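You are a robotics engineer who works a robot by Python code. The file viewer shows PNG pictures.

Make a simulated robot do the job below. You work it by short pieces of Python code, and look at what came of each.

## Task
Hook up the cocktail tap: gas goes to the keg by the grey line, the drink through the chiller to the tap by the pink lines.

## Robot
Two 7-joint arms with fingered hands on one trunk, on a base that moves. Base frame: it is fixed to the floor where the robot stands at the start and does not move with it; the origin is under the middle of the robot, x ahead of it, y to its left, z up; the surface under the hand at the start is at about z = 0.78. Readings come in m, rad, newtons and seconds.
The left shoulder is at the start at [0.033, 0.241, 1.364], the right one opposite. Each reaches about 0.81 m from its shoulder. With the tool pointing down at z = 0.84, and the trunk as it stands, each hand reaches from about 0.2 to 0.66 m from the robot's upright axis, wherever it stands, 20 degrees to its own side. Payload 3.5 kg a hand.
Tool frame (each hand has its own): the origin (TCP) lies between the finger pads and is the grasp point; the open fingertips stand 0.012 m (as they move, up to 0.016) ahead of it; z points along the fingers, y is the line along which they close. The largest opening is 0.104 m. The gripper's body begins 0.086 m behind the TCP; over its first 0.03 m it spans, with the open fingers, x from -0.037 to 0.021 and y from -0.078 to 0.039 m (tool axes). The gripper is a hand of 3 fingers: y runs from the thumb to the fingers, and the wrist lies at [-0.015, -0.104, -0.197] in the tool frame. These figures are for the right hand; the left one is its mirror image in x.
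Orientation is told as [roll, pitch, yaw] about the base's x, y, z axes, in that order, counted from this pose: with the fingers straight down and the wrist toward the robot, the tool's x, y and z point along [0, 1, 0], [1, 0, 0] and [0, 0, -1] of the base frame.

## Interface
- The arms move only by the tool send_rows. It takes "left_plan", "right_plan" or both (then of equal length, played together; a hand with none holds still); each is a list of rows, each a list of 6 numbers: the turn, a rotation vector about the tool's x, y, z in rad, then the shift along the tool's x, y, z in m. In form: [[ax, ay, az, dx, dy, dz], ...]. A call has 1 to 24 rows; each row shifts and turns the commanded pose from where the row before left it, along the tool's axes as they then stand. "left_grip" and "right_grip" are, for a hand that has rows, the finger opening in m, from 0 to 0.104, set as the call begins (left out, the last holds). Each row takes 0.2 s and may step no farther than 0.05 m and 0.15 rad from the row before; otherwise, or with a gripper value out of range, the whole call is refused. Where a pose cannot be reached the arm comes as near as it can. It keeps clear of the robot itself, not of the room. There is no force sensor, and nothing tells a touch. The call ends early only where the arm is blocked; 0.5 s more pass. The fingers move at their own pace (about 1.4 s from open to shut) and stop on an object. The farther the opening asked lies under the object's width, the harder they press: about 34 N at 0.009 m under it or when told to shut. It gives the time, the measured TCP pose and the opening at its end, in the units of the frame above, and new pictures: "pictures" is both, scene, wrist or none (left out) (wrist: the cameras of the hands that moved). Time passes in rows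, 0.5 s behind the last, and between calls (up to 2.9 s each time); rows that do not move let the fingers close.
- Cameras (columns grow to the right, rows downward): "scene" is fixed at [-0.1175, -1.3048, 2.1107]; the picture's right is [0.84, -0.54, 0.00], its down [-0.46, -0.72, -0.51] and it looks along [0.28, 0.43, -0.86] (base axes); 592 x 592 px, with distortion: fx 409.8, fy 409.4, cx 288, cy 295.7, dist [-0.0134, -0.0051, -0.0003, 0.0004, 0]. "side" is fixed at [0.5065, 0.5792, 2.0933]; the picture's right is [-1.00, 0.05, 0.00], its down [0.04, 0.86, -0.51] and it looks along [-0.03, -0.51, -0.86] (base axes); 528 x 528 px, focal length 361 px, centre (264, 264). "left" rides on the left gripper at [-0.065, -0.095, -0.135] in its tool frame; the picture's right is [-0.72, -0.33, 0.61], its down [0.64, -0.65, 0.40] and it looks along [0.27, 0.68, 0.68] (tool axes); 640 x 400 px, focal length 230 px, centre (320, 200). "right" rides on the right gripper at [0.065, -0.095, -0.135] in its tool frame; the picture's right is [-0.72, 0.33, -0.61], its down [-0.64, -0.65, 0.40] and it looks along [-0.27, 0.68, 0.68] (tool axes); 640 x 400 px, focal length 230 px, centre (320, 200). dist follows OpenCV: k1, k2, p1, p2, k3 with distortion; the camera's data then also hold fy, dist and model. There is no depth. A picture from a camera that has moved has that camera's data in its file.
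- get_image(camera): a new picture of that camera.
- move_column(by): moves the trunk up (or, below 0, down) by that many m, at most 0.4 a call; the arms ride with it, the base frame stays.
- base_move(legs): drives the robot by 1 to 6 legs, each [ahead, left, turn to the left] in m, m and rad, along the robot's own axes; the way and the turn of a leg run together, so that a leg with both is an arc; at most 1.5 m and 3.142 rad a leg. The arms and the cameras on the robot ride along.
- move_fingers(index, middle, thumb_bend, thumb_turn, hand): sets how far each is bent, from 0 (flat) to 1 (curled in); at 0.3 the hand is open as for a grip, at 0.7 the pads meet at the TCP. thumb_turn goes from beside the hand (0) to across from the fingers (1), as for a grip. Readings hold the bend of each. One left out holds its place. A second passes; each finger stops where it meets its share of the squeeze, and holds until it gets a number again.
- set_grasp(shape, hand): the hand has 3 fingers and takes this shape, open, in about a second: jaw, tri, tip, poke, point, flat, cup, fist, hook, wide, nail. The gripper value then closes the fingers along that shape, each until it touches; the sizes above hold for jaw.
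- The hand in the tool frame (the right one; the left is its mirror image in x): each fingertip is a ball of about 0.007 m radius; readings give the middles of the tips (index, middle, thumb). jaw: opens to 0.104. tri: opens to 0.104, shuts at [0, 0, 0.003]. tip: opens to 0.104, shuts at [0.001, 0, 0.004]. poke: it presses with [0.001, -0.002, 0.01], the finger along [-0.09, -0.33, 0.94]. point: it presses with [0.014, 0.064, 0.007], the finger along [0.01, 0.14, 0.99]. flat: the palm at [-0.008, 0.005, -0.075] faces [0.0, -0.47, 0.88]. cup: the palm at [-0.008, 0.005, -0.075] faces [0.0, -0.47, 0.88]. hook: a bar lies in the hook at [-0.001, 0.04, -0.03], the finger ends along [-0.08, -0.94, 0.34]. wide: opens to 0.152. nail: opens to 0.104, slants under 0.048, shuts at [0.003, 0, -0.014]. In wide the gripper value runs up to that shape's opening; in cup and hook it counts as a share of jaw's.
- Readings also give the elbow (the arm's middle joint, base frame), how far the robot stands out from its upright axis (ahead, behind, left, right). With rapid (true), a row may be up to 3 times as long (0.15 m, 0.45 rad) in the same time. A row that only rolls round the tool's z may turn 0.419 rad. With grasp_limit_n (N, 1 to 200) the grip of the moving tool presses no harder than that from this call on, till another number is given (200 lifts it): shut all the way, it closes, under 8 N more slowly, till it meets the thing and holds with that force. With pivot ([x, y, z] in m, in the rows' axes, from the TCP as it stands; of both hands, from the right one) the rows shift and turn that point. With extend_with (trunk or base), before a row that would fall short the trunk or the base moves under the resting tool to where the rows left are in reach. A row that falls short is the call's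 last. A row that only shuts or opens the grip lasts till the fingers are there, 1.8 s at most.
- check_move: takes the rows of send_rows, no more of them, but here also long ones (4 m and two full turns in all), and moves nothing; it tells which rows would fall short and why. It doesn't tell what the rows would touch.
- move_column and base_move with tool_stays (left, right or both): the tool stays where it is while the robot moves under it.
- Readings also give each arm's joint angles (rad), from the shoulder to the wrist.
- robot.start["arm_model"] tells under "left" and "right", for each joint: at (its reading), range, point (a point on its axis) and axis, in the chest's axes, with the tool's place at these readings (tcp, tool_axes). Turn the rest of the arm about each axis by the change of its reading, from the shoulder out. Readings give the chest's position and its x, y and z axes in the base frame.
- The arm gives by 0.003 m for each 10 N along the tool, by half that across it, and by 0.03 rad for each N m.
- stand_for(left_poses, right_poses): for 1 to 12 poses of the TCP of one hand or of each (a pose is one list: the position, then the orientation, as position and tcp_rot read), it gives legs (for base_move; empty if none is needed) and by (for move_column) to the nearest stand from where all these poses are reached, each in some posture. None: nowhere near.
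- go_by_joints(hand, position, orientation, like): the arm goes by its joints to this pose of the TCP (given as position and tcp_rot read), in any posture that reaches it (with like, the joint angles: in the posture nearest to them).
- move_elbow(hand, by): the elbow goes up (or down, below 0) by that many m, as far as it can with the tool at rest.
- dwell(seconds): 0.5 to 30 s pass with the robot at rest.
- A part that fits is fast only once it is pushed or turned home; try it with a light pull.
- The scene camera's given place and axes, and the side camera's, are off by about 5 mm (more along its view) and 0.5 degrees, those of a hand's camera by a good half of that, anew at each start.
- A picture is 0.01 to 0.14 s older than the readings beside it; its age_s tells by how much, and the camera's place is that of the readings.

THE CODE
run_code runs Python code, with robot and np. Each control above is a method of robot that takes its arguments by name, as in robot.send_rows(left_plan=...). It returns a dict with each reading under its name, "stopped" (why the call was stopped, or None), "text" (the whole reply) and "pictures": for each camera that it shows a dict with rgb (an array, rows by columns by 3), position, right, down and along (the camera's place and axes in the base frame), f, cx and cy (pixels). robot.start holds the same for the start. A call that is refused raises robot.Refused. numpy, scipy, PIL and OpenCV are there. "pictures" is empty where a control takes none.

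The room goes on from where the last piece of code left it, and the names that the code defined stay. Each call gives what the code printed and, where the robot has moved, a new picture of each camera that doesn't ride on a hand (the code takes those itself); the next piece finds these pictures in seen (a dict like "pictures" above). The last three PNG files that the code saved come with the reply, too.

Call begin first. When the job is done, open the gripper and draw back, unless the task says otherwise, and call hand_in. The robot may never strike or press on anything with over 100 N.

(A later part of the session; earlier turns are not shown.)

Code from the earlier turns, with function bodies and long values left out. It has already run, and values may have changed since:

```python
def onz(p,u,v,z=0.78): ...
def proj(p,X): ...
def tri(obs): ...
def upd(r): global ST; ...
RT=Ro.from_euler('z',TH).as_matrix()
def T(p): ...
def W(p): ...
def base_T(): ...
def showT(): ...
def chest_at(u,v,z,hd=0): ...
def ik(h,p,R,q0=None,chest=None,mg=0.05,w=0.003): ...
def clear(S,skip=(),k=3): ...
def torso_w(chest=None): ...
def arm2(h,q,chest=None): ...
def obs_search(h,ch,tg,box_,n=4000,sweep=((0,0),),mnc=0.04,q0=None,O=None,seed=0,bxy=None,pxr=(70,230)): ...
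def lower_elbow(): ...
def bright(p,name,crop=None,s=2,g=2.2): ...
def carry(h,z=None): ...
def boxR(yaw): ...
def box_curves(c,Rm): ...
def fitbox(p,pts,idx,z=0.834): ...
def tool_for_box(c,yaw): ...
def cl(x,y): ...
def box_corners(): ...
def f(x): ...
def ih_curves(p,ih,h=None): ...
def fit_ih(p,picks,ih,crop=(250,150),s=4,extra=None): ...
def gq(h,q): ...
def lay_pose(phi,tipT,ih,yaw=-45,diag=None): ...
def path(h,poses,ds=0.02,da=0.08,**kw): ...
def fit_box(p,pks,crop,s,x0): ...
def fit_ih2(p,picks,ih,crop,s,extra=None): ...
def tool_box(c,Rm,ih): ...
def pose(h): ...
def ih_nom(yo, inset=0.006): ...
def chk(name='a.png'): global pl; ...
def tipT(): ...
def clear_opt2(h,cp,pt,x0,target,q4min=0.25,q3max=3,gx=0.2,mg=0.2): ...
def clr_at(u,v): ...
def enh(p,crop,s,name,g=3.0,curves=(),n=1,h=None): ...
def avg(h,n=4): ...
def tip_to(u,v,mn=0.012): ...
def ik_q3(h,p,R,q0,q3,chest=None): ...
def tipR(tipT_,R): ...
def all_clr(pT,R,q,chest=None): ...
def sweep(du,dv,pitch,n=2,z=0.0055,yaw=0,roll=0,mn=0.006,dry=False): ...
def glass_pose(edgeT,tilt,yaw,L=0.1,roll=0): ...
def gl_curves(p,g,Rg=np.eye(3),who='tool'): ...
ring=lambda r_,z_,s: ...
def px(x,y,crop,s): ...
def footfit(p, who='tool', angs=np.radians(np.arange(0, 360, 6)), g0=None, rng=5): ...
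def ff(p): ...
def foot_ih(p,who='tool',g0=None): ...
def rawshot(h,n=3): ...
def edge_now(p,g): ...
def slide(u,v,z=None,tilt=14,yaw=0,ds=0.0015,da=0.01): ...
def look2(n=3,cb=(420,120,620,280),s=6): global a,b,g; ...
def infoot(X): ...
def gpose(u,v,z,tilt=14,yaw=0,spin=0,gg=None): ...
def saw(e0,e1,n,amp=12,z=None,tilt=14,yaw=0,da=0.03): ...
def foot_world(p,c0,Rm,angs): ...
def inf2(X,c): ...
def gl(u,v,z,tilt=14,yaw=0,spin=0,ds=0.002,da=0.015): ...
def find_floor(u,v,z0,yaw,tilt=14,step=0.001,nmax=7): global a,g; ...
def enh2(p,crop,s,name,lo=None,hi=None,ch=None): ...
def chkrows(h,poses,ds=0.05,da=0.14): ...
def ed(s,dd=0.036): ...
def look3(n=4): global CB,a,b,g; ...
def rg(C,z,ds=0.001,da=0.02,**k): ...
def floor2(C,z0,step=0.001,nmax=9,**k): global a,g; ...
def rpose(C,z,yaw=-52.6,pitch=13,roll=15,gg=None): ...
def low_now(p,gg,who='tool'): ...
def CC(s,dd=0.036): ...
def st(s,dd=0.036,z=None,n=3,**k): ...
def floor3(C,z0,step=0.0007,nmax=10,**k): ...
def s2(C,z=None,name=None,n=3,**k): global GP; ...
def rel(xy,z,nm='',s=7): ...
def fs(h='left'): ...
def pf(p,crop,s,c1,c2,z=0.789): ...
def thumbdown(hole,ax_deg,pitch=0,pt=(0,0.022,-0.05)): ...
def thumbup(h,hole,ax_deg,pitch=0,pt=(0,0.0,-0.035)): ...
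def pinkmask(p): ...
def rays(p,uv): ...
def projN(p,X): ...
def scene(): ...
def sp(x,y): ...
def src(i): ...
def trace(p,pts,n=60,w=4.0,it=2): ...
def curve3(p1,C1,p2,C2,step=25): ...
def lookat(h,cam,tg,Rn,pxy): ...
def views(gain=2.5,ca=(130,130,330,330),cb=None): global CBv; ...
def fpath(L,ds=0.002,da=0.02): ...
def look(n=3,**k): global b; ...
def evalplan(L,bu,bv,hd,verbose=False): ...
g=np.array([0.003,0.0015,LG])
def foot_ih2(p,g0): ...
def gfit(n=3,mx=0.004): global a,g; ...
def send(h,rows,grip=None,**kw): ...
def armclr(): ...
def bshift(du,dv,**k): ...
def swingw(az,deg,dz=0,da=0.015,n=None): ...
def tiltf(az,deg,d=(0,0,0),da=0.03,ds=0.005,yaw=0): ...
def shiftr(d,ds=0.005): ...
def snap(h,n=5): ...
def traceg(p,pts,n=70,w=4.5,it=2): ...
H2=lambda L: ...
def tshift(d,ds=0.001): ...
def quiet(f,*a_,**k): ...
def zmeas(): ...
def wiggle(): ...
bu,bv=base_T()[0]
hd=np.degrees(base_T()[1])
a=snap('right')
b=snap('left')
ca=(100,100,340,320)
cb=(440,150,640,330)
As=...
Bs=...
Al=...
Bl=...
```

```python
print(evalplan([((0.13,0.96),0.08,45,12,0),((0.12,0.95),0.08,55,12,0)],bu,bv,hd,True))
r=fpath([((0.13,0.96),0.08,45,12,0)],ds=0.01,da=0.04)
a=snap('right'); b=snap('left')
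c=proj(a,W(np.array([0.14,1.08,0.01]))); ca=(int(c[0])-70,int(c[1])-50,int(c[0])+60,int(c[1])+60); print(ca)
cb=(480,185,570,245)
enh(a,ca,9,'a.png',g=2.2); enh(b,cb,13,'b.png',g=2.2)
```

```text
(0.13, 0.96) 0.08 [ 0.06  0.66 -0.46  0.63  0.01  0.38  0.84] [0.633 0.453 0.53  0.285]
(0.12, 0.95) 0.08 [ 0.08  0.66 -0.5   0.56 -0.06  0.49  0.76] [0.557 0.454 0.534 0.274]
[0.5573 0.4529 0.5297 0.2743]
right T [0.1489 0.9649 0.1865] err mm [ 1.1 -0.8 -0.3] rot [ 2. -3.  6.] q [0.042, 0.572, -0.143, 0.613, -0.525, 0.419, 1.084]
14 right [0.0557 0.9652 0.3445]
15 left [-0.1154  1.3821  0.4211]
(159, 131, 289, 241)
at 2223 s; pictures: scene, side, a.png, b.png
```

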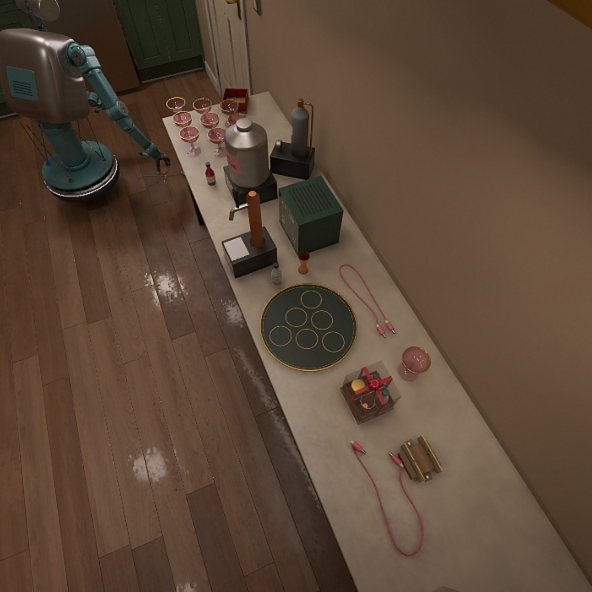

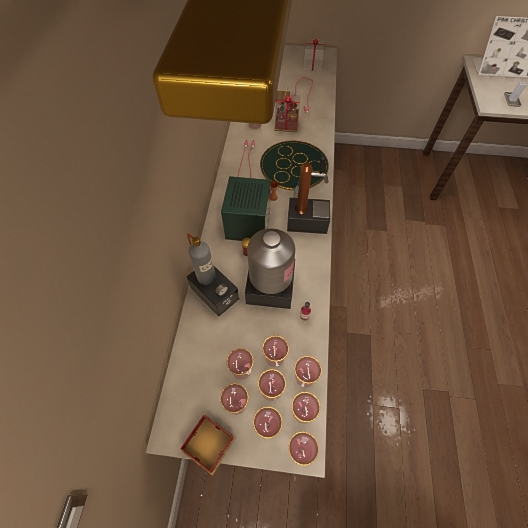

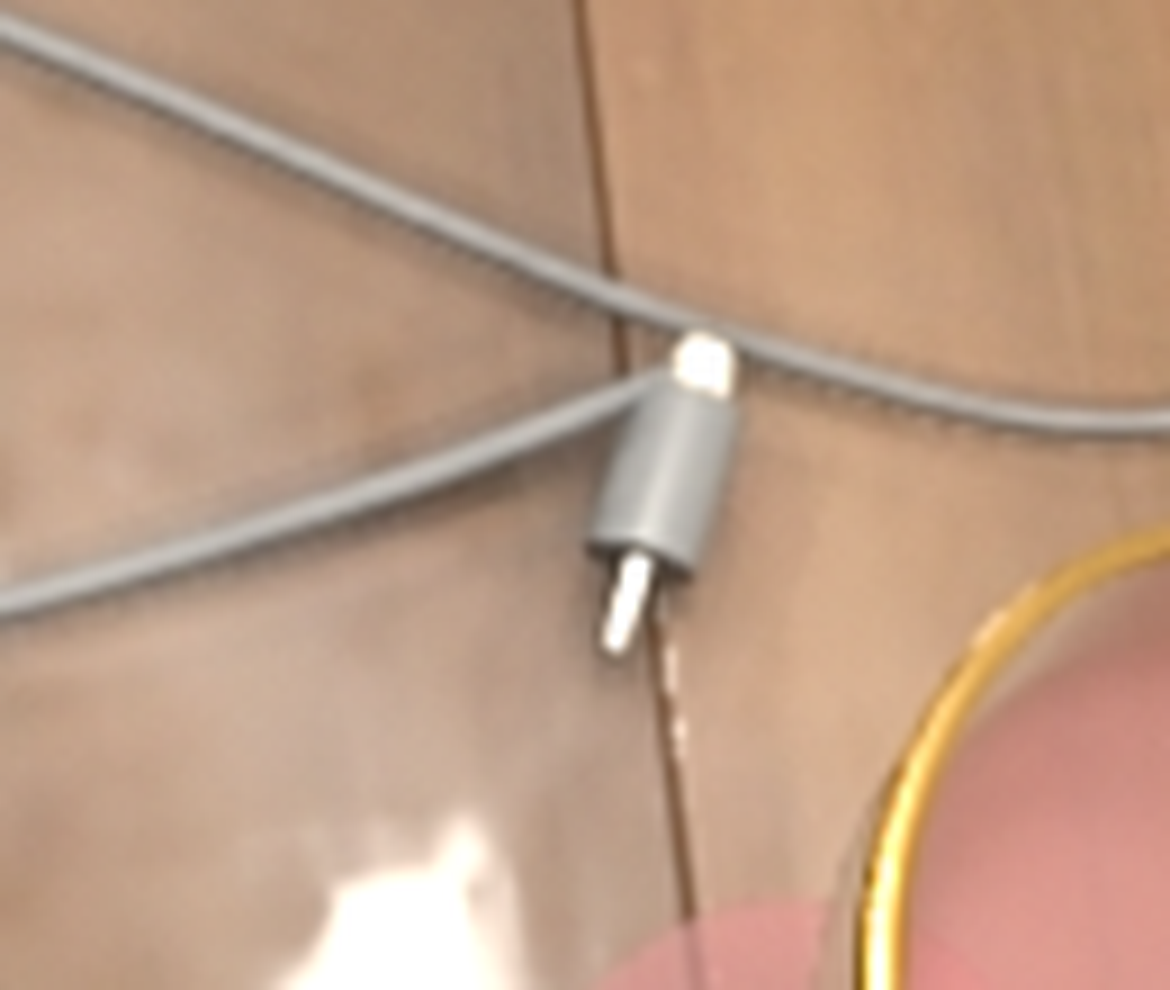

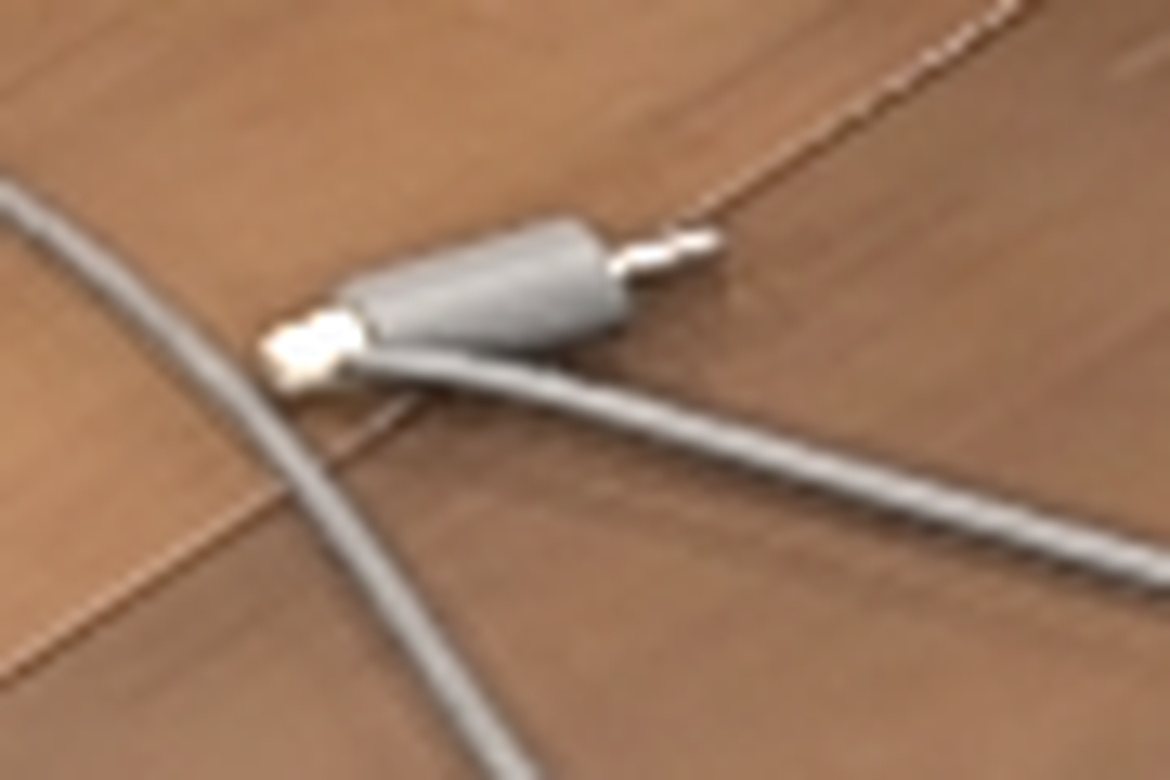

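```python
for nm,pa,pb in [('pin tip',(612,650),(720,238)),('boot',(702,362),(312,346)),('pin root',(640,548),(603,270))]:
    X,e=tri([(a,*px(*pa,ca,9)),(b,*px(*pb,cb,13))]); print(nm,T(X).round(4),e)
As=traceg(a,[px(x,y,ca,9) for x,y in [(650,388),(500,448),(350,502),(200,548),(10,600)]],n=40,w=3)
Bs=traceg(b,[px(x,y,cb,13) for x,y in [(400,362),(500,376),(650,422),(800,466),(1000,527),(1160,574)]],n=40,w=2.5)
print(curve3(b,Bs,a,As,25).round(4))
Al=traceg(a,[px(x,y,ca,9) for x,y in [(10,35),(200,115),(400,205),(600,292),(800,360),(1000,410),(1150,418)]],n=40,w=3)
print(curve3(b,Bl,a,Al,12).round(4)[:12])
```

```text
pin tip [0.1323 1.0485 0.0102] [array([-0.2,  0.1]), array([-0.2, -0. ])]
boot [0.1511 1.0964 0.0128] [array([-0.2,  0.1]), array([-0.1, -0.1])]
pin root [0.1368 1.0639 0.0132] [array([-0.7,  0.3]), array([-0.7, -0.2])]
[[  0.1426   1.0898   0.0152   0.2972   0.6955   0.    ]
 [  0.1372   1.0882   0.0144   0.0827   0.7585  20.    ]
 [  0.1321   1.0864   0.0134   0.0912   0.7625  42.    ]
 [  0.1269   1.0848   0.0126   0.0407   0.7694  63.    ]
 [  0.1218   1.0832   0.0118   0.0829   0.7658  84.    ]
 [  0.1169   1.0816   0.011    0.1089   0.7713 106.    ]
 [  0.1122   1.0798   0.01     0.1024   0.774  126.    ]
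 [  0.1074   1.0782   0.0092   0.0786   0.7792 147.    ]
 [  0.1028   1.0765   0.0084   0.0654   0.7916 168.    ]
 [  0.0982   1.075    0.0078   0.0393   0.7984 189.    ]
 [  0.0936   1.0735   0.0072   0.0978   0.7948 210.    ]
 [  0.0892   1.072    0.0066   0.0914   0.8003 230.    ]
 [  0.0848   1.0706   0.006    0.0251   0.8093 251.    ]
 [  0.0805   1.0692   0.0056   0.0806   0.7991 272.    ]
 [  0.0762   1.0679   0.0052   0.0344   0.814  292.    ]
 [  0.0719   1.0667   0.005    0.0733   0.818  313.    ]]
[[  0.179    1.0972   0.0066   0.0555   0.5028 300.    ]
 [  0.1672   1.1007   0.0056   0.071    0.5407 276.    ]
 [  0.1562   1.1042   0.004    0.0363   0.4927 252.    ]
 [  0.1445   1.1092   0.0042   0.0009   0.4609 225.    ]
 [  0.133    1.1145   0.0046   0.0595   0.4526 198.    ]
 [  0.1223   1.1196   0.0046   0.0436   0.463  172.    ]
 [  0.1119   1.1247   0.0046   0.0944   0.4634 146.    ]
 [  0.1021   1.1295   0.0044   0.0775   0.4759 120.    ]
 [  0.0924   1.1345   0.0046   0.1082   0.4749  94.    ]
 [  0.0833   1.139    0.0044   0.0907   0.4875  69.    ]
 [  0.0747   1.1431   0.004    0.0777   0.4957  45.    ]
 [  0.0662   1.1472   0.004    0.1099   0.5094  20.    ]]
at 2223 s; pictures: none, as the robot has not moved
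```

```python
def lowdir(y,p_,r_,gg=None):
    gg=g if gg is None else gg
    p,R=rpose((0,0),0,yaw=y,pitch=p_,roll=r_,gg=gg); n=RT.T@R@(gg-[0,0.001,0]); n/=np.linalg.norm(n)
    return round(np.degrees(np.arctan2(-n[1],-n[0])),1),round(np.degrees(np.arccos(abs(n[2]))),1)
print(g)
for y,p_,r_ in [(-90,12,0),(-60,12,0),(-50,12,-5),(-60,13,0),(-45,10,-5),(0,12,0),(20,12,14),(30,12,14),(40,12,14),(60,12,14)]:
    print(y,p_,r_,lowdir(y,p_,r_),lowdir(y,p_,r_,np.array([0,0.0045,0.1013])))
for B in [(bu,bv,hd),(bu+0.03,bv,hd),(bu+0.03,bv+0.03,hd),(bu+0.04,bv+0.05,40)]:
    print(B)
    for L in [[((0.105,1.124),0.001,-60,13,0)],[((0.099,1.086),0.001,-60,13,0)],[((0.099,1.086),0.001,-10,13,5)],[((0.099,1.086),0.002,40,12,14)],[((0.03,1.06),0.002,30,12,14)]]:
        print('  ',L,evalplan(L,*B).round(3))
```

```text
[0.0086 0.0046 0.1013]
-90 12 0 (np.float64(-116.0), np.float64(11.1)) (np.float64(-90.0), np.float64(10.0))
-60 12 0 (np.float64(-86.0), np.float64(11.1)) (np.float64(-60.0), np.float64(10.0))
-50 12 -5 (np.float64(-94.8), np.float64(14.0)) (np.float64(-76.5), np.float64(11.2))
-60 13 0 (np.float64(-84.0), np.float64(12.0)) (np.float64(-60.0), np.float64(11.0))
-45 10 -5 (np.float64(-96.2), np.float64(12.6)) (np.float64(-77.0), np.float64(9.5))
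0 12 0 (np.float64(-26.0), np.float64(11.1)) (np.float64(-0.0), np.float64(10.0))
20 12 14 (np.float64(62.5), np.float64(13.5)) (np.float64(74.5), np.float64(17.2))
30 12 14 (np.float64(72.5), np.float64(13.5)) (np.float64(84.5), np.float64(17.2))
40 12 14 (np.float64(82.5), np.float64(13.5)) (np.float64(94.5), np.float64(17.2))
60 12 14 (np.float64(102.5), np.float64(13.5)) (np.float64(114.5), np.float64(17.2))
(np.float64(-0.35663031888295016), np.float64(1.1524933126285137), np.float64(48.816004145146145))
   [((0.105, 1.124), 0.001, -60, 13, 0)] [0.    0.49  0.422 0.502]
   [((0.099, 1.086), 0.001, -60, 13, 0)] [0.    0.483 0.418 0.469]
   [((0.099, 1.086), 0.001, -10, 13, 5)] [0.    0.426 0.422 0.464]
   [((0.099, 1.086), 0.002, 40, 12, 14)] [0.259 0.344 0.393 0.487]
   [((0.03, 1.06), 0.002, 30, 12, 14)] [0.447 0.287 0.33  0.496]
(np.float64(-0.32663031888295013), np.float64(1.1524933126285137), np.float64(48.816004145146145))
   [((0.105, 1.124), 0.001, -60, 13, 0)] [0.    0.46  0.392 0.503]
   [((0.099, 1.086), 0.001, -60, 13, 0)] [0.386 0.453 0.388 0.469]
   [((0.099, 1.086), 0.001, -10, 13, 5)] [0.383 0.396 0.392 0.464]
   [((0.099, 1.086), 0.002, 40, 12, 14)] [0.42  0.314 0.363 0.487]
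   [((0.03, 1.06), 0.002, 30, 12, 14)] [0.448 0.257 0.301 0.496]
(np.float64(-0.32663031888295013), np.float64(1.1824933126285138), np.float64(48.816004145146145))
   [((0.105, 1.124), 0.001, -60, 13, 0)] [0.407 0.459 0.394 0.502]
   [((0.099, 1.086), 0.001, -60, 13, 0)] [0.    0.454 0.393 0.469]
   [((0.099, 1.086), 0.001, -10, 13, 5)] [0.134 0.395 0.398 0.464]
   [((0.099, 1.086), 0.002, 40, 12, 14)] [0.303 0.317 0.369 0.487]
   [((0.03, 1.06), 0.002, 30, 12, 14)] [0.315 0.261 0.309 0.496]
(np.float64(-0.3166303188829502), np.float64(1.2024933126285138), 40)
   [((0.105, 1.124), 0.001, -60, 13, 0)] [0.    0.449 0.386 0.503]
   [((0.099, 1.086), 0.001, -60, 13, 0)] [0.    0.445 0.388 0.469]
   [((0.099, 1.086), 0.001, -10, 13, 5)] [0.395 0.387 0.393 0.464]
   [((0.099, 1.086), 0.002, 40, 12, 14)] [0.424 0.31  0.364 0.487]
   [((0.03, 1.06), 0.002, 30, 12, 14)] [0.437 0.256 0.307 0.496]
at 2223 s; pictures: none, as the robot has not moved
```

```python
for B in [(-0.315,1.165,hd),(-0.315,1.18,hd),(-0.31,1.17,hd),(-0.305,1.20,hd)]:
    print(np.round(B,3),'apex clr',round(np.hypot(B[0]+0.052,B[1]-1.13)-0.243,3))
    for L in [[((0.105,1.124),0.001,-58,13,0)],[((0.114,1.121),0.001,-58,13,0)],[((0.099,1.086),0.001,-58,13,0)],[((0.099,1.086),0.001,-10,13,5)],[((0.099,1.086),0.002,35,12,14)]]:
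        print('  ',L,evalplan(L,*B).round(3))
```

```text
[-0.315  1.165 48.816] apex clr 0.022
   [((0.105, 1.124), 0.001, -58, 13, 0)] [0.    0.445 0.38  0.502]
   [((0.114, 1.121), 0.001, -58, 13, 0)] [0.431 0.454 0.389 0.496]
   [((0.099, 1.086), 0.001, -58, 13, 0)] [0.    0.439 0.378 0.468]
   [((0.099, 1.086), 0.001, -10, 13, 5)] [0.399 0.384 0.383 0.464]
   [((0.099, 1.086), 0.002, 35, 12, 14)] [0.43  0.308 0.354 0.489]
[-0.315  1.18  48.816] apex clr 0.025
   [((0.105, 1.124), 0.001, -58, 13, 0)] [0.    0.445 0.381 0.502]
   [((0.114, 1.121), 0.001, -58, 13, 0)] [0.379 0.454 0.39  0.496]
   [((0.099, 1.086), 0.001, -58, 13, 0)] [0.    0.439 0.381 0.468]
   [((0.099, 1.086), 0.001, -10, 13, 5)] [0.327 0.384 0.386 0.464]
   [((0.099, 1.086), 0.002, 35, 12, 14)] [0.383 0.309 0.357 0.489]
[-0.31   1.17  48.816] apex clr 0.018
   [((0.105, 1.124), 0.001, -58, 13, 0)] [0.    0.44  0.375 0.502]
   [((0.114, 1.121), 0.001, -58, 13, 0)] [0.    0.449 0.385 0.496]
   [((0.099, 1.086), 0.001, -58, 13, 0)] [0.    0.434 0.374 0.468]
   [((0.099, 1.086), 0.001, -10, 13, 5)] [0.402 0.379 0.379 0.464]
   [((0.099, 1.086), 0.002, 35, 12, 14)] [0.427 0.303 0.35  0.489]
[-0.305  1.2   48.816] apex clr 0.02
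   [((0.105, 1.124), 0.001, -58, 13, 0)] [0.    0.435 0.374 0.502]
   [((0.114, 1.121), 0.001, -58, 13, 0)] [0.401 0.444 0.383 0.496]
   [((0.099, 1.086), 0.001, -58, 13, 0)] [0.055 0.431 0.375 0.468]
   [((0.099, 1.086), 0.001, -10, 13, 5)] [0.141 0.375 0.381 0.464]
   [((0.099, 1.086), 0.002, 35, 12, 14)] [0.298 0.302 0.352 0.49 ]
at 2223 s; pictures: none, as the robot has not moved
```

```python
print([ (j['range']) for j in robot.start['arm_model']['right']['joints']] if 'joints' in robot.start['arm_model']['right'] else robot.start['arm_model']['right'])
B=(-0.315,1.17,hd)
for y,p_,r_ in [(-58,13,0),(-50,12,-3),(-45,12,-4),(-40,10,-5),(-30,9,-7),(-20,8,-8)]:
    print(y,p_,r_,lowdir(y,p_,r_))
    evalplan([((0.099,1.086),0.001,0,12,0),((0.099,1.086),0.001,y,p_,r_),((0.105,1.124),0.001,y,p_,r_)],*B,True)
```

```text
{'at': [0.53791, 0.29042, -0.33545, 2.25357, 0.24539, -2.00538, 0.48799], 'range': [[-1.15192, 2.96706], [-0.40143, 2.56563], [-2.56563, 2.56563], [0.03491, 2.51327], [-2.86234, 2.86234], [-2.00713, 2.00713], [-3.00197, 3.00197]], 'point': [[0.02, -0.1735, 0.0], [0.02, -0.2405, 0.0], [0.0644, -0.2664, -0.0745], [0.1927, -0.3178, -0.2366], [0.251, -0.2806, -0.1735], [0.3186, -0.2001, -0.0161], [0.3532, -0.2001, -0.0588]], 'axis': [[0.0, -1.0, 0.0], [-0.8588, 0.0, -0.5123], [0.4908, -0.2863, -0.8229], [0.1442, -0.9047, 0.4008], [0.3569, 0.4254, 0.8317], [0.3642, -0.8832, 0.2954], [0.63, 0.0, -0.7766]], 'slides': [False, False, False, False, False, False, False], 'tcp': [0.43, -0.185, -0.2095], 'tool_axes': [[0.0, 1.0, 0.0], [0.9994, 0.0, 0.0357], [0.0357, 0.0, -0.9994]]}
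-58 13 0 (np.float64(-82.0), np.float64(12.0))
(0.099, 1.086) 0.001 [0.35 0.16 0.24 0.2  0.3  0.26 0.37] [0.    0.367 0.385 0.442]
(0.099, 1.086) 0.001 [ 0.49  0.12  1.06  0.05  1.06  0.28 -0.27] [0.    0.439 0.379 0.468]
(0.105, 1.124) 0.001 [ 0.55  0.08  1.11  0.05  1.09  0.34 -0.36] [0.    0.445 0.38  0.502]
-50 12 -3 (np.float64(-88.4), np.float64(12.7))
(0.099, 1.086) 0.001 [0.35 0.16 0.24 0.2  0.3  0.26 0.37] [0.    0.367 0.385 0.442]
(0.099, 1.086) 0.001 [0.45 0.11 0.81 0.05 0.82 0.29 0.11] [0.055 0.417 0.363 0.464]
(0.105, 1.124) 0.001 [ 0.51  0.07  0.89  0.05  0.89  0.33 -0.05] [0.    0.423 0.363 0.498]
-45 12 -4 (np.float64(-86.8), np.float64(13.3))
(0.099, 1.086) 0.001 [0.35 0.16 0.24 0.2  0.3  0.26 0.37] [0.    0.367 0.385 0.442]
(0.099, 1.086) 0.001 [0.43 0.12 0.7  0.05 0.72 0.29 0.26] [0.055 0.408 0.361 0.459]
(0.105, 1.124) 0.001 [0.49 0.08 0.79 0.05 0.79 0.32 0.07] [0.    0.414 0.36  0.492]
-40 10 -5 (np.float64(-91.2), np.float64(12.6))
(0.099, 1.086) 0.001 [0.35 0.16 0.24 0.2  0.3  0.26 0.37] [0.    0.367 0.385 0.442]
(0.099, 1.086) 0.001 [0.37 0.07 0.7  0.17 0.65 0.3  0.25] [0.    0.394 0.35  0.461]
(0.105, 1.124) 0.001 [0.47 0.07 0.73 0.05 0.67 0.37 0.18] [0.055 0.399 0.349 0.494]
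-30 9 -7 (np.float64(-89.7), np.float64(13.7))
(0.099, 1.086) 0.001 [0.35 0.16 0.24 0.2  0.3  0.26 0.37] [0.    0.367 0.385 0.442]
(0.099, 1.086) 0.001 [0.32 0.09 0.49 0.2  0.52 0.33 0.45] [0.    0.376 0.347 0.45 ]
(0.105, 1.124) 0.001 [0.38 0.05 0.58 0.19 0.56 0.34 0.29] [0.    0.38  0.344 0.482]
-20 8 -8 (np.float64(-85.2), np.float64(14.1))
(0.099, 1.086) 0.001 [0.35 0.16 0.24 0.2  0.3  0.26 0.37] [0.    0.367 0.385 0.442]
(0.099, 1.086) 0.001 [0.29 0.12 0.33 0.2  0.42 0.38 0.56] [0.    0.363 0.351 0.441]
(0.105, 1.124) 0.001 [0.35 0.08 0.4  0.2  0.46 0.37 0.42] [0.    0.366 0.346 0.471]
at 2223 s; pictures: none, as the robot has not moved
```

```python
def evalplan(L,bu,bv,hd,verbose=False):
    ch=chest_at(bu,bv,0.9065,hd); q=np.array([0.3,0.15,-0.2,0.5,0,0,0.4]); out=[]
    for c,z,y,p_,r_ in L:
        p,R=rpose(c,z,yaw=y,pitch=p_,roll=r_); best=None
        for q0 in [q,np.array([0.2,0.3,-0.2,0.9,0,0,np.radians(hd-y)+0.7]),np.array([0.1,0.3,0.3,0.9,0.5,0,1.0]),np.array([0.1,0.4,-0.3,0.9,1.0,0,1.0])]:
            q1,e=ik('right',W(p),R,q0,ch,mg=0.02)
            if best is None or e<best[1]: best=(q1,e)
            if e<0.0005: break
        q,e=best
        cam=p+T(R@np.array([0.065,-0.095,-0.135])); wr=p+T(R@np.array([-0.015,-0.104,-0.197]))
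        cl=clear(np.vstack([arm2('right',q,ch),torso_w(ch)]),skip=('pline',))[0][0]
        out.append([q[3] if e<0.001 else 0,np.hypot(cam[0]-bu,cam[1]-bv),np.hypot(wr[0]-bu,wr[1]-bv),cl])
        if verbose: print(c,z,q.round(2),np.round(out[-1],3),'wr',wr.round(3))
    return np.array(out).min(0)
for B in [(-0.325,1.16,hd),(-0.315,1.165,hd)]:
  for y,p_,r_ in [(-58,13,0),(-45,12,-4),(-30,9,-7)]:
    print(B,y,p_,r_,lowdir(y,p_,r_))
    evalplan([((0.099,1.086),0.001,y,p_,r_),((0.114,1.121),0.001,y,p_,r_)],*B,True)
```

```text
(-0.325, 1.16, np.float64(48.816004145146145)) -58 13 0 (np.float64(-82.0), np.float64(12.0))
(0.099, 1.086) 0.001 [ 0.35  0.22 -0.38  0.41 -0.38 -0.49  2.61] [0.406 0.449 0.387 0.466] wr [0.058 1.106 0.323]
(0.114, 1.121) 0.001 [ 0.43  0.19 -0.37  0.36 -0.35 -0.53  2.56] [0.364 0.464 0.399 0.482] wr [0.073 1.141 0.323]
(-0.325, 1.16, np.float64(48.816004145146145)) -45 12 -4 (np.float64(-86.8), np.float64(13.3))
(0.099, 1.086) 0.001 [0.46 0.12 0.68 0.05 0.81 0.29 0.18] [0.055 0.418 0.368 0.458] wr [0.036 1.086 0.321]
(0.114, 1.121) 0.001 [ 0.37  0.2  -0.44  0.39 -0.68 -0.46  2.76] [0.395 0.433 0.378 0.473] wr [0.051 1.121 0.321]
(-0.325, 1.16, np.float64(48.816004145146145)) -30 9 -7 (np.float64(-89.7), np.float64(13.7))
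(0.099, 1.086) 0.001 [0.34 0.09 0.51 0.2  0.55 0.32 0.4 ] [0.    0.385 0.354 0.45 ] wr [0.016 1.064 0.316]
(0.114, 1.121) 0.001 [0.41 0.06 0.6  0.19 0.59 0.31 0.23] [0.    0.4   0.361 0.476] wr [0.031 1.099 0.316]
(-0.315, 1.165, np.float64(48.816004145146145)) -58 13 0 (np.float64(-82.0), np.float64(12.0))
(0.099, 1.086) 0.001 [ 0.32  0.22 -0.37  0.43 -0.4  -0.49  2.64] [0.433 0.439 0.378 0.463] wr [0.058 1.106 0.323]
(0.114, 1.121) 0.001 [ 0.39  0.19 -0.37  0.42 -0.37 -0.54  2.58] [0.416 0.454 0.389 0.478] wr [0.073 1.141 0.323]
(-0.315, 1.165, np.float64(48.816004145146145)) -45 12 -4 (np.float64(-86.8), np.float64(13.3))
(0.099, 1.086) 0.001 [0.44 0.11 0.65 0.05 0.78 0.3  0.23] [0.055 0.408 0.36  0.458] wr [0.036 1.086 0.321]
(0.114, 1.121) 0.001 [ 0.34  0.2  -0.43  0.42 -0.7  -0.47  2.78] [0.422 0.423 0.368 0.47 ] wr [0.051 1.121 0.321]
(-0.315, 1.165, np.float64(48.816004145146145)) -30 9 -7 (np.float64(-89.7), np.float64(13.7))
(0.099, 1.086) 0.001 [0.33 0.08 0.49 0.2  0.54 0.34 0.42] [0.    0.375 0.346 0.45 ] wr [0.016 1.064 0.316]
(0.114, 1.121) 0.001 [0.39 0.06 0.57 0.19 0.59 0.33 0.27] [0.    0.39  0.352 0.476] wr [0.031 1.099 0.316]
at 2223 s; pictures: none, as the robot has not moved
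```

```python
r=fpath([((0.07,1.08),0.06,45,12,0)],ds=0.01,da=0.04)
bshift(-0.318-bu,1.165-bv)
bu,bv=base_T()[0]; hd=np.degrees(base_T()[1])
L=[((0.105,1.124),0.05,y,13,0) for y in (20,-10,-35,-58)]+[((0.105,1.124),0.001,-58,13,0),((0.099,1.086),0.001,-58,13,0),((0.099,1.086),0.001,-10,13,5),((0.099,1.086),0.002,35,12,14)]
print(chkrows('right',[rpose(c,z,yaw=y,pitch=p_,roll=r_) for c,z,y,p_,r_ in L],ds=0.1,da=0.3))
showT()
```

```text
right T [0.0895 1.085  0.166 ] err mm [ 1.8 -0.6 -0.8] rot [-2.  2.  1.] q [0.009, 0.471, -0.305, 0.984, -0.527, -0.002, 1.141]
base [-0.3175  1.1655] 48.9 None
every row is in reach
right fingertips at the last pose, as now bent (base frame): [[0.326, 1.098, 0.095], [0.333, 1.083, 0.099], [0.244, 1.055, 0.117]]
left T [0.0549 1.4063 0.3031] rpy [-15.9 -15.5  -5.1] open 0.0151 q [0.885, 0.115, -1.491, 1.063, 0.319, -0.082, 0.49] elb [-0.3032  1.5594  0.6198]
right T [0.1274 1.0984 0.1658] rpy [ 0.  12.1 45. ] open 0.0771 q [0.009, 0.469, -0.305, 0.983, -0.529, 0.0, 1.141] elb [0.0172 0.986  0.6408]
base (array([-0.3175,  1.1655]), 0.8540000000000001) chest [-0.2054  1.2935  0.907 ] t 2227.2
at 2227 s; pictures: scene, side
```

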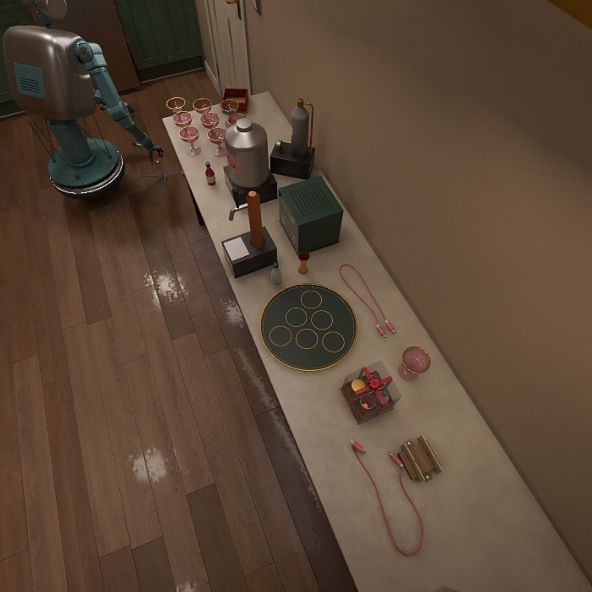

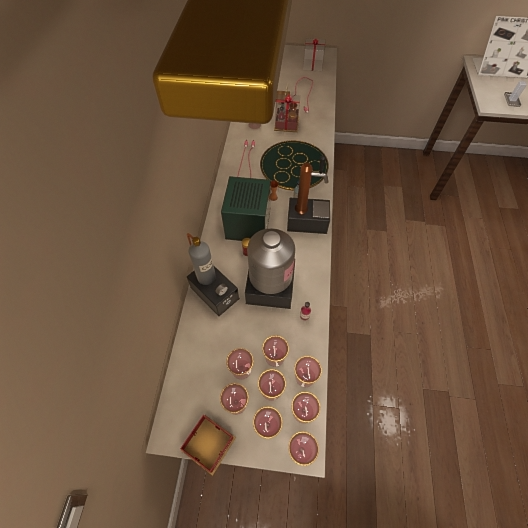

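```python
r=fpath([((0.105,1.124),0.05,y,13,0) for y in (20,-10,-35,-58)],ds=0.01,da=0.05)
upd(robot.dwell(seconds=0.5)); gfit(3,0.008); b=rawshot('left',3); print(g,low_now(a,g))
enh(a,(120,120,400,380),4,'a.png',g=2.2); enh(b,(400,130,640,350),5,'b.png',g=2.2); showT()
```

```text
right T [0.1091 1.1034 0.1563] err mm [ 1.7 -0.5 -0.7] rot [ 1. -4.  1.] q [0.08, 0.049, 0.154, 1.049, -0.452, -0.771, 2.084]
[0.007  0.004  0.1013] [  0.1054   1.1227   0.0499  11.9246 -78.3015]
left T [0.0551 1.4063 0.3031] rpy [-15.9 -15.5  -5.1] open 0.0151 q [0.885, 0.113, -1.491, 1.058, 0.321, -0.079, 0.49] elb [-0.2998  1.5597  0.619 ]
right T [0.1094 1.1035 0.1563] rpy [  0.2  12.9 -57.8] open 0.0771 q [0.082, 0.049, 0.154, 1.049, -0.452, -0.771, 2.082] elb [-0.0629  1.0642  0.6102]
base (array([-0.3173,  1.1657]), 0.8540000000000001) chest [-0.2054  1.2933  0.9075] t 2236.1
at 2236 s; pictures: scene, side, a.png, b.png
```

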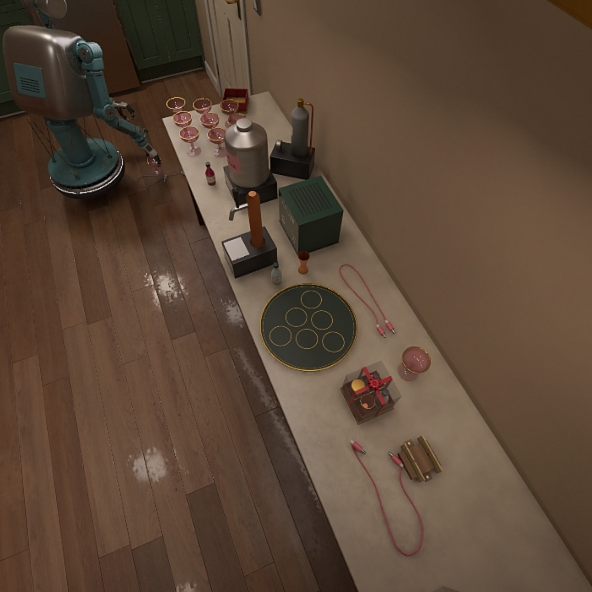

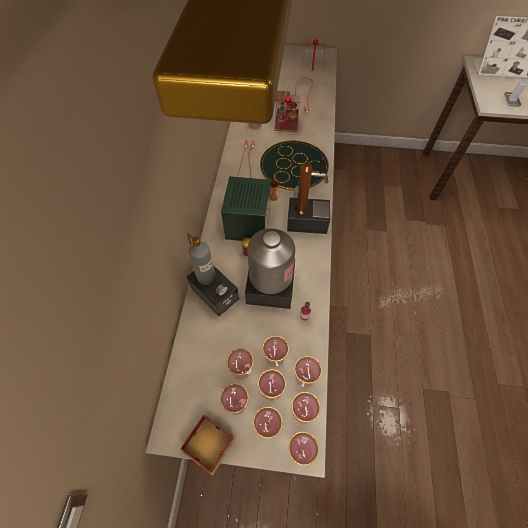

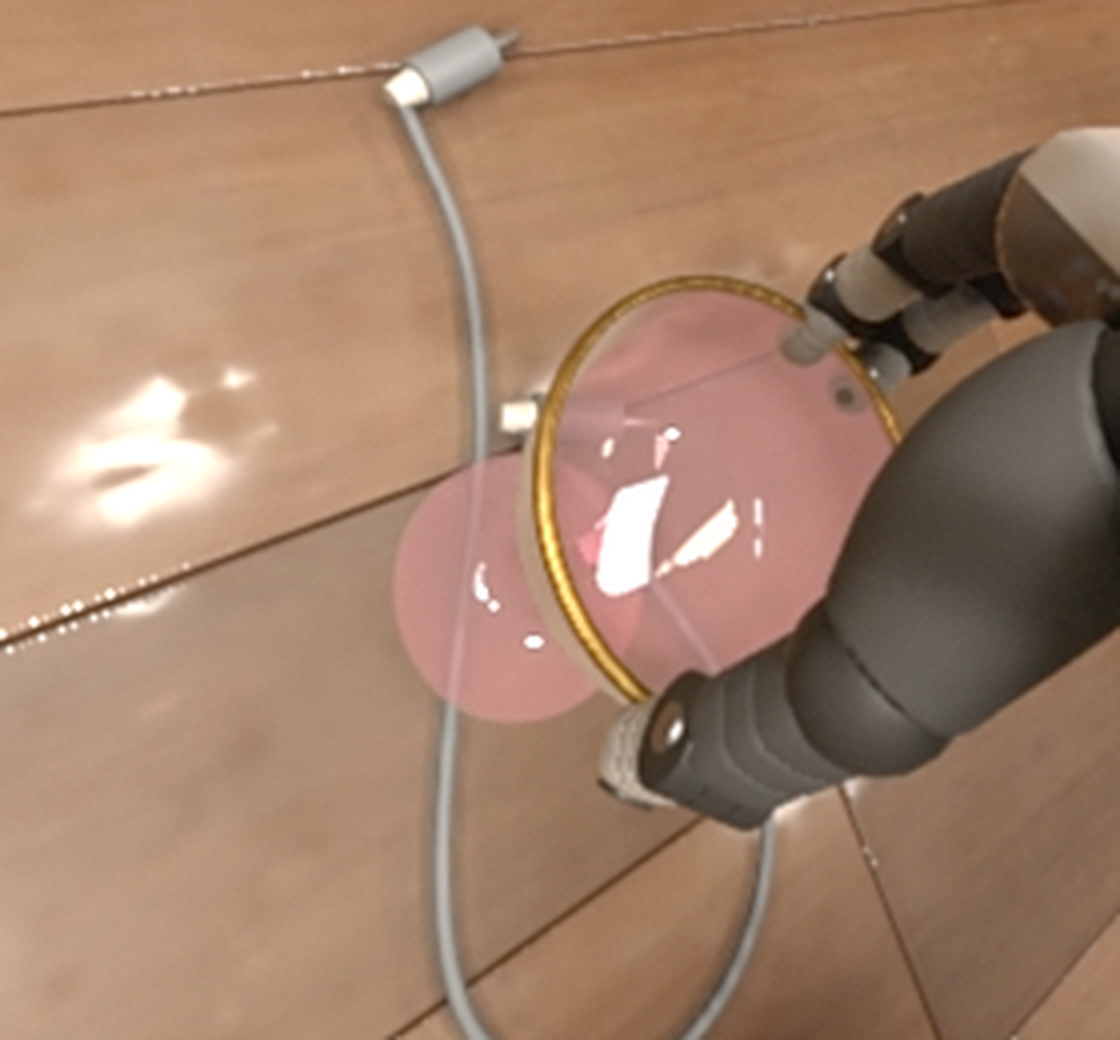

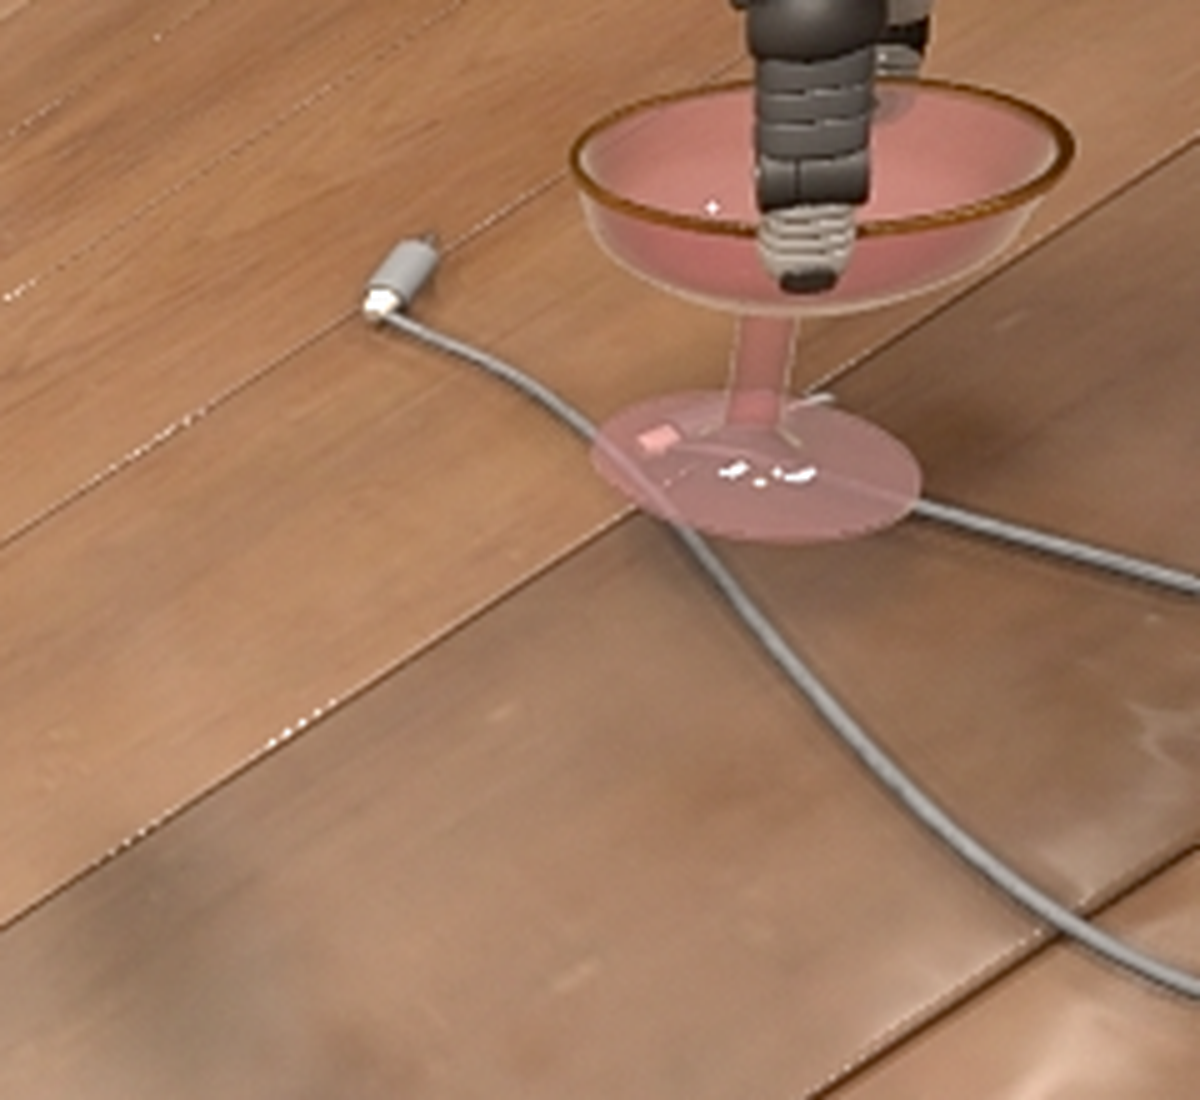

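```python
ca=(120,120,400,380)
print(T(onz(a,*px(519,415,ca,4),0.011)),T(onz(a,*px(480,400,ca,4),0.003)),T(onz(a,*px(690,635,ca,4),0.004)),T(onz(a,*px(445,760,ca,4),0.003)))
print(T(onz(b,*px(658,438,(400,130),5),0.011)))
r=rg((0.102,1.125),0.008,ds=0.004,yaw=-60,pitch=13,roll=0)
look(gain=2.2,ca=(170,180,330,330))
```

```text
[0.1515 1.0937 0.011 ] [0.1611 1.1015 0.003 ] [0.0585 1.0627 0.004 ] [0.0618 1.1485 0.003 ]
[0.1521 1.0924 0.011 ]
right T [0.1065 1.1036 0.1146] err mm [ 1.1 -1.5 -0.3] fk [ 1.6 -1.4  0.2] rot [2. 2. 4.] open 0.0778
g [0.0065 0.0044 0.1013] low [  0.1022   1.1229   0.0078  11.8925 -77.5817] open 0.0781
at 2239 s; pictures: scene, side, a.png, b.png
```

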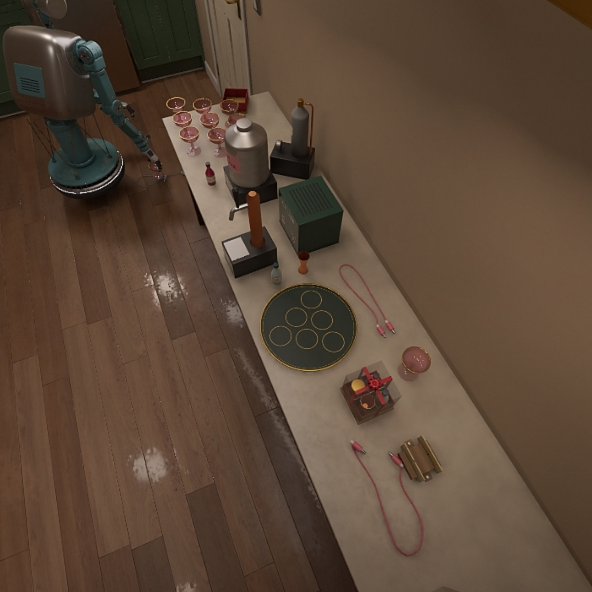

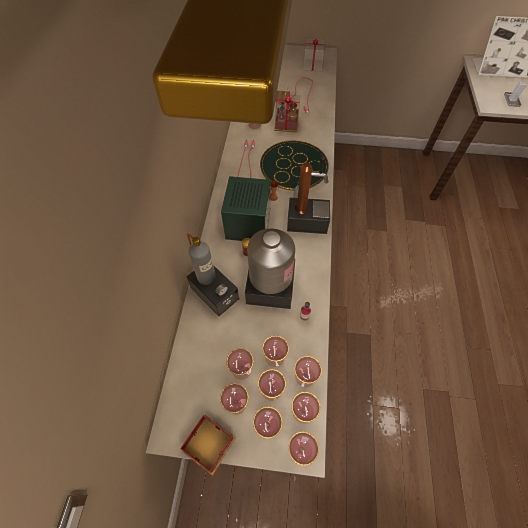

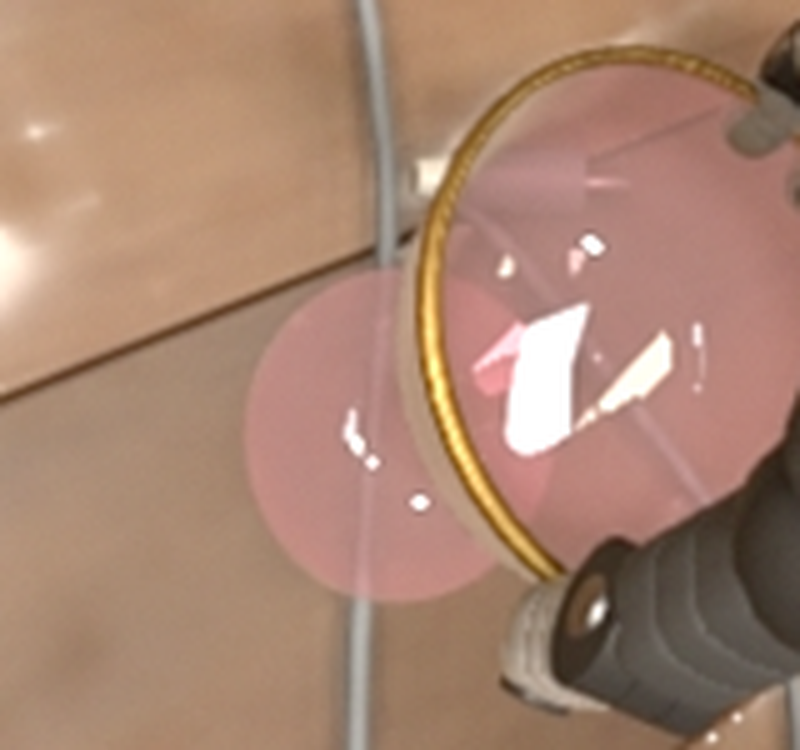

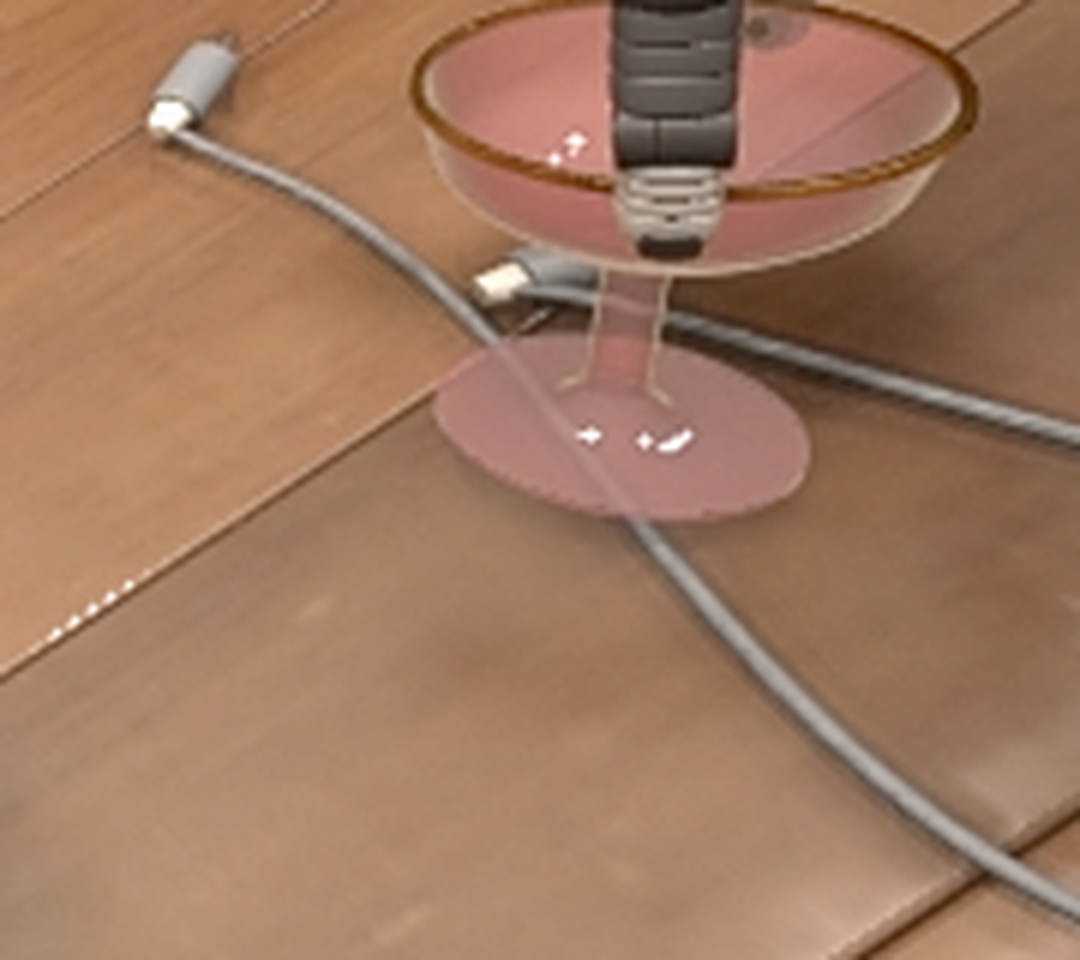

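```python
r=rg((0.104,1.1225),0.003,ds=0.001,yaw=-66,pitch=13.5,roll=0)
upd(robot.dwell(seconds=0.5)); d=wiggle()
r=rg((0.104,1.1225),0.0012,ds=0.0006,yaw=-66,pitch=13.5,roll=0)
upd(robot.dwell(seconds=0.5)); d=wiggle()
look(gain=2.2,ca=(170,180,330,330))
```

```text
right T [0.1056 1.101  0.1098] err mm [-0.4 -1.2 -0.1] fk [ 0.8 -1.5 -0.1] rot [-4. -1. -3.] open 0.0786
cmd 0.1099 tcp 0.1098 z 0.0032 0.0029 dgx 0.0004 [0.0066 0.0045 0.1013] 0.0786 0.459
right T [0.1057 1.1032 0.1088] err mm [-0.1  1.   0.7] fk [ 1.5 -1.6  0.8] rot [-5. -1. -2.] open 0.0786
cmd 0.1081 tcp 0.1081 z 0.0014 0.0014 dgx 0.0008 [0.0068 0.0045 0.1013] 0.0785 0.408
g [0.0059 0.0043 0.1013] low [  0.105    1.1212   0.001   11.8513 -82.2747] open 0.0785
at 2249 s; pictures: scene, side, a.png, b.png
```

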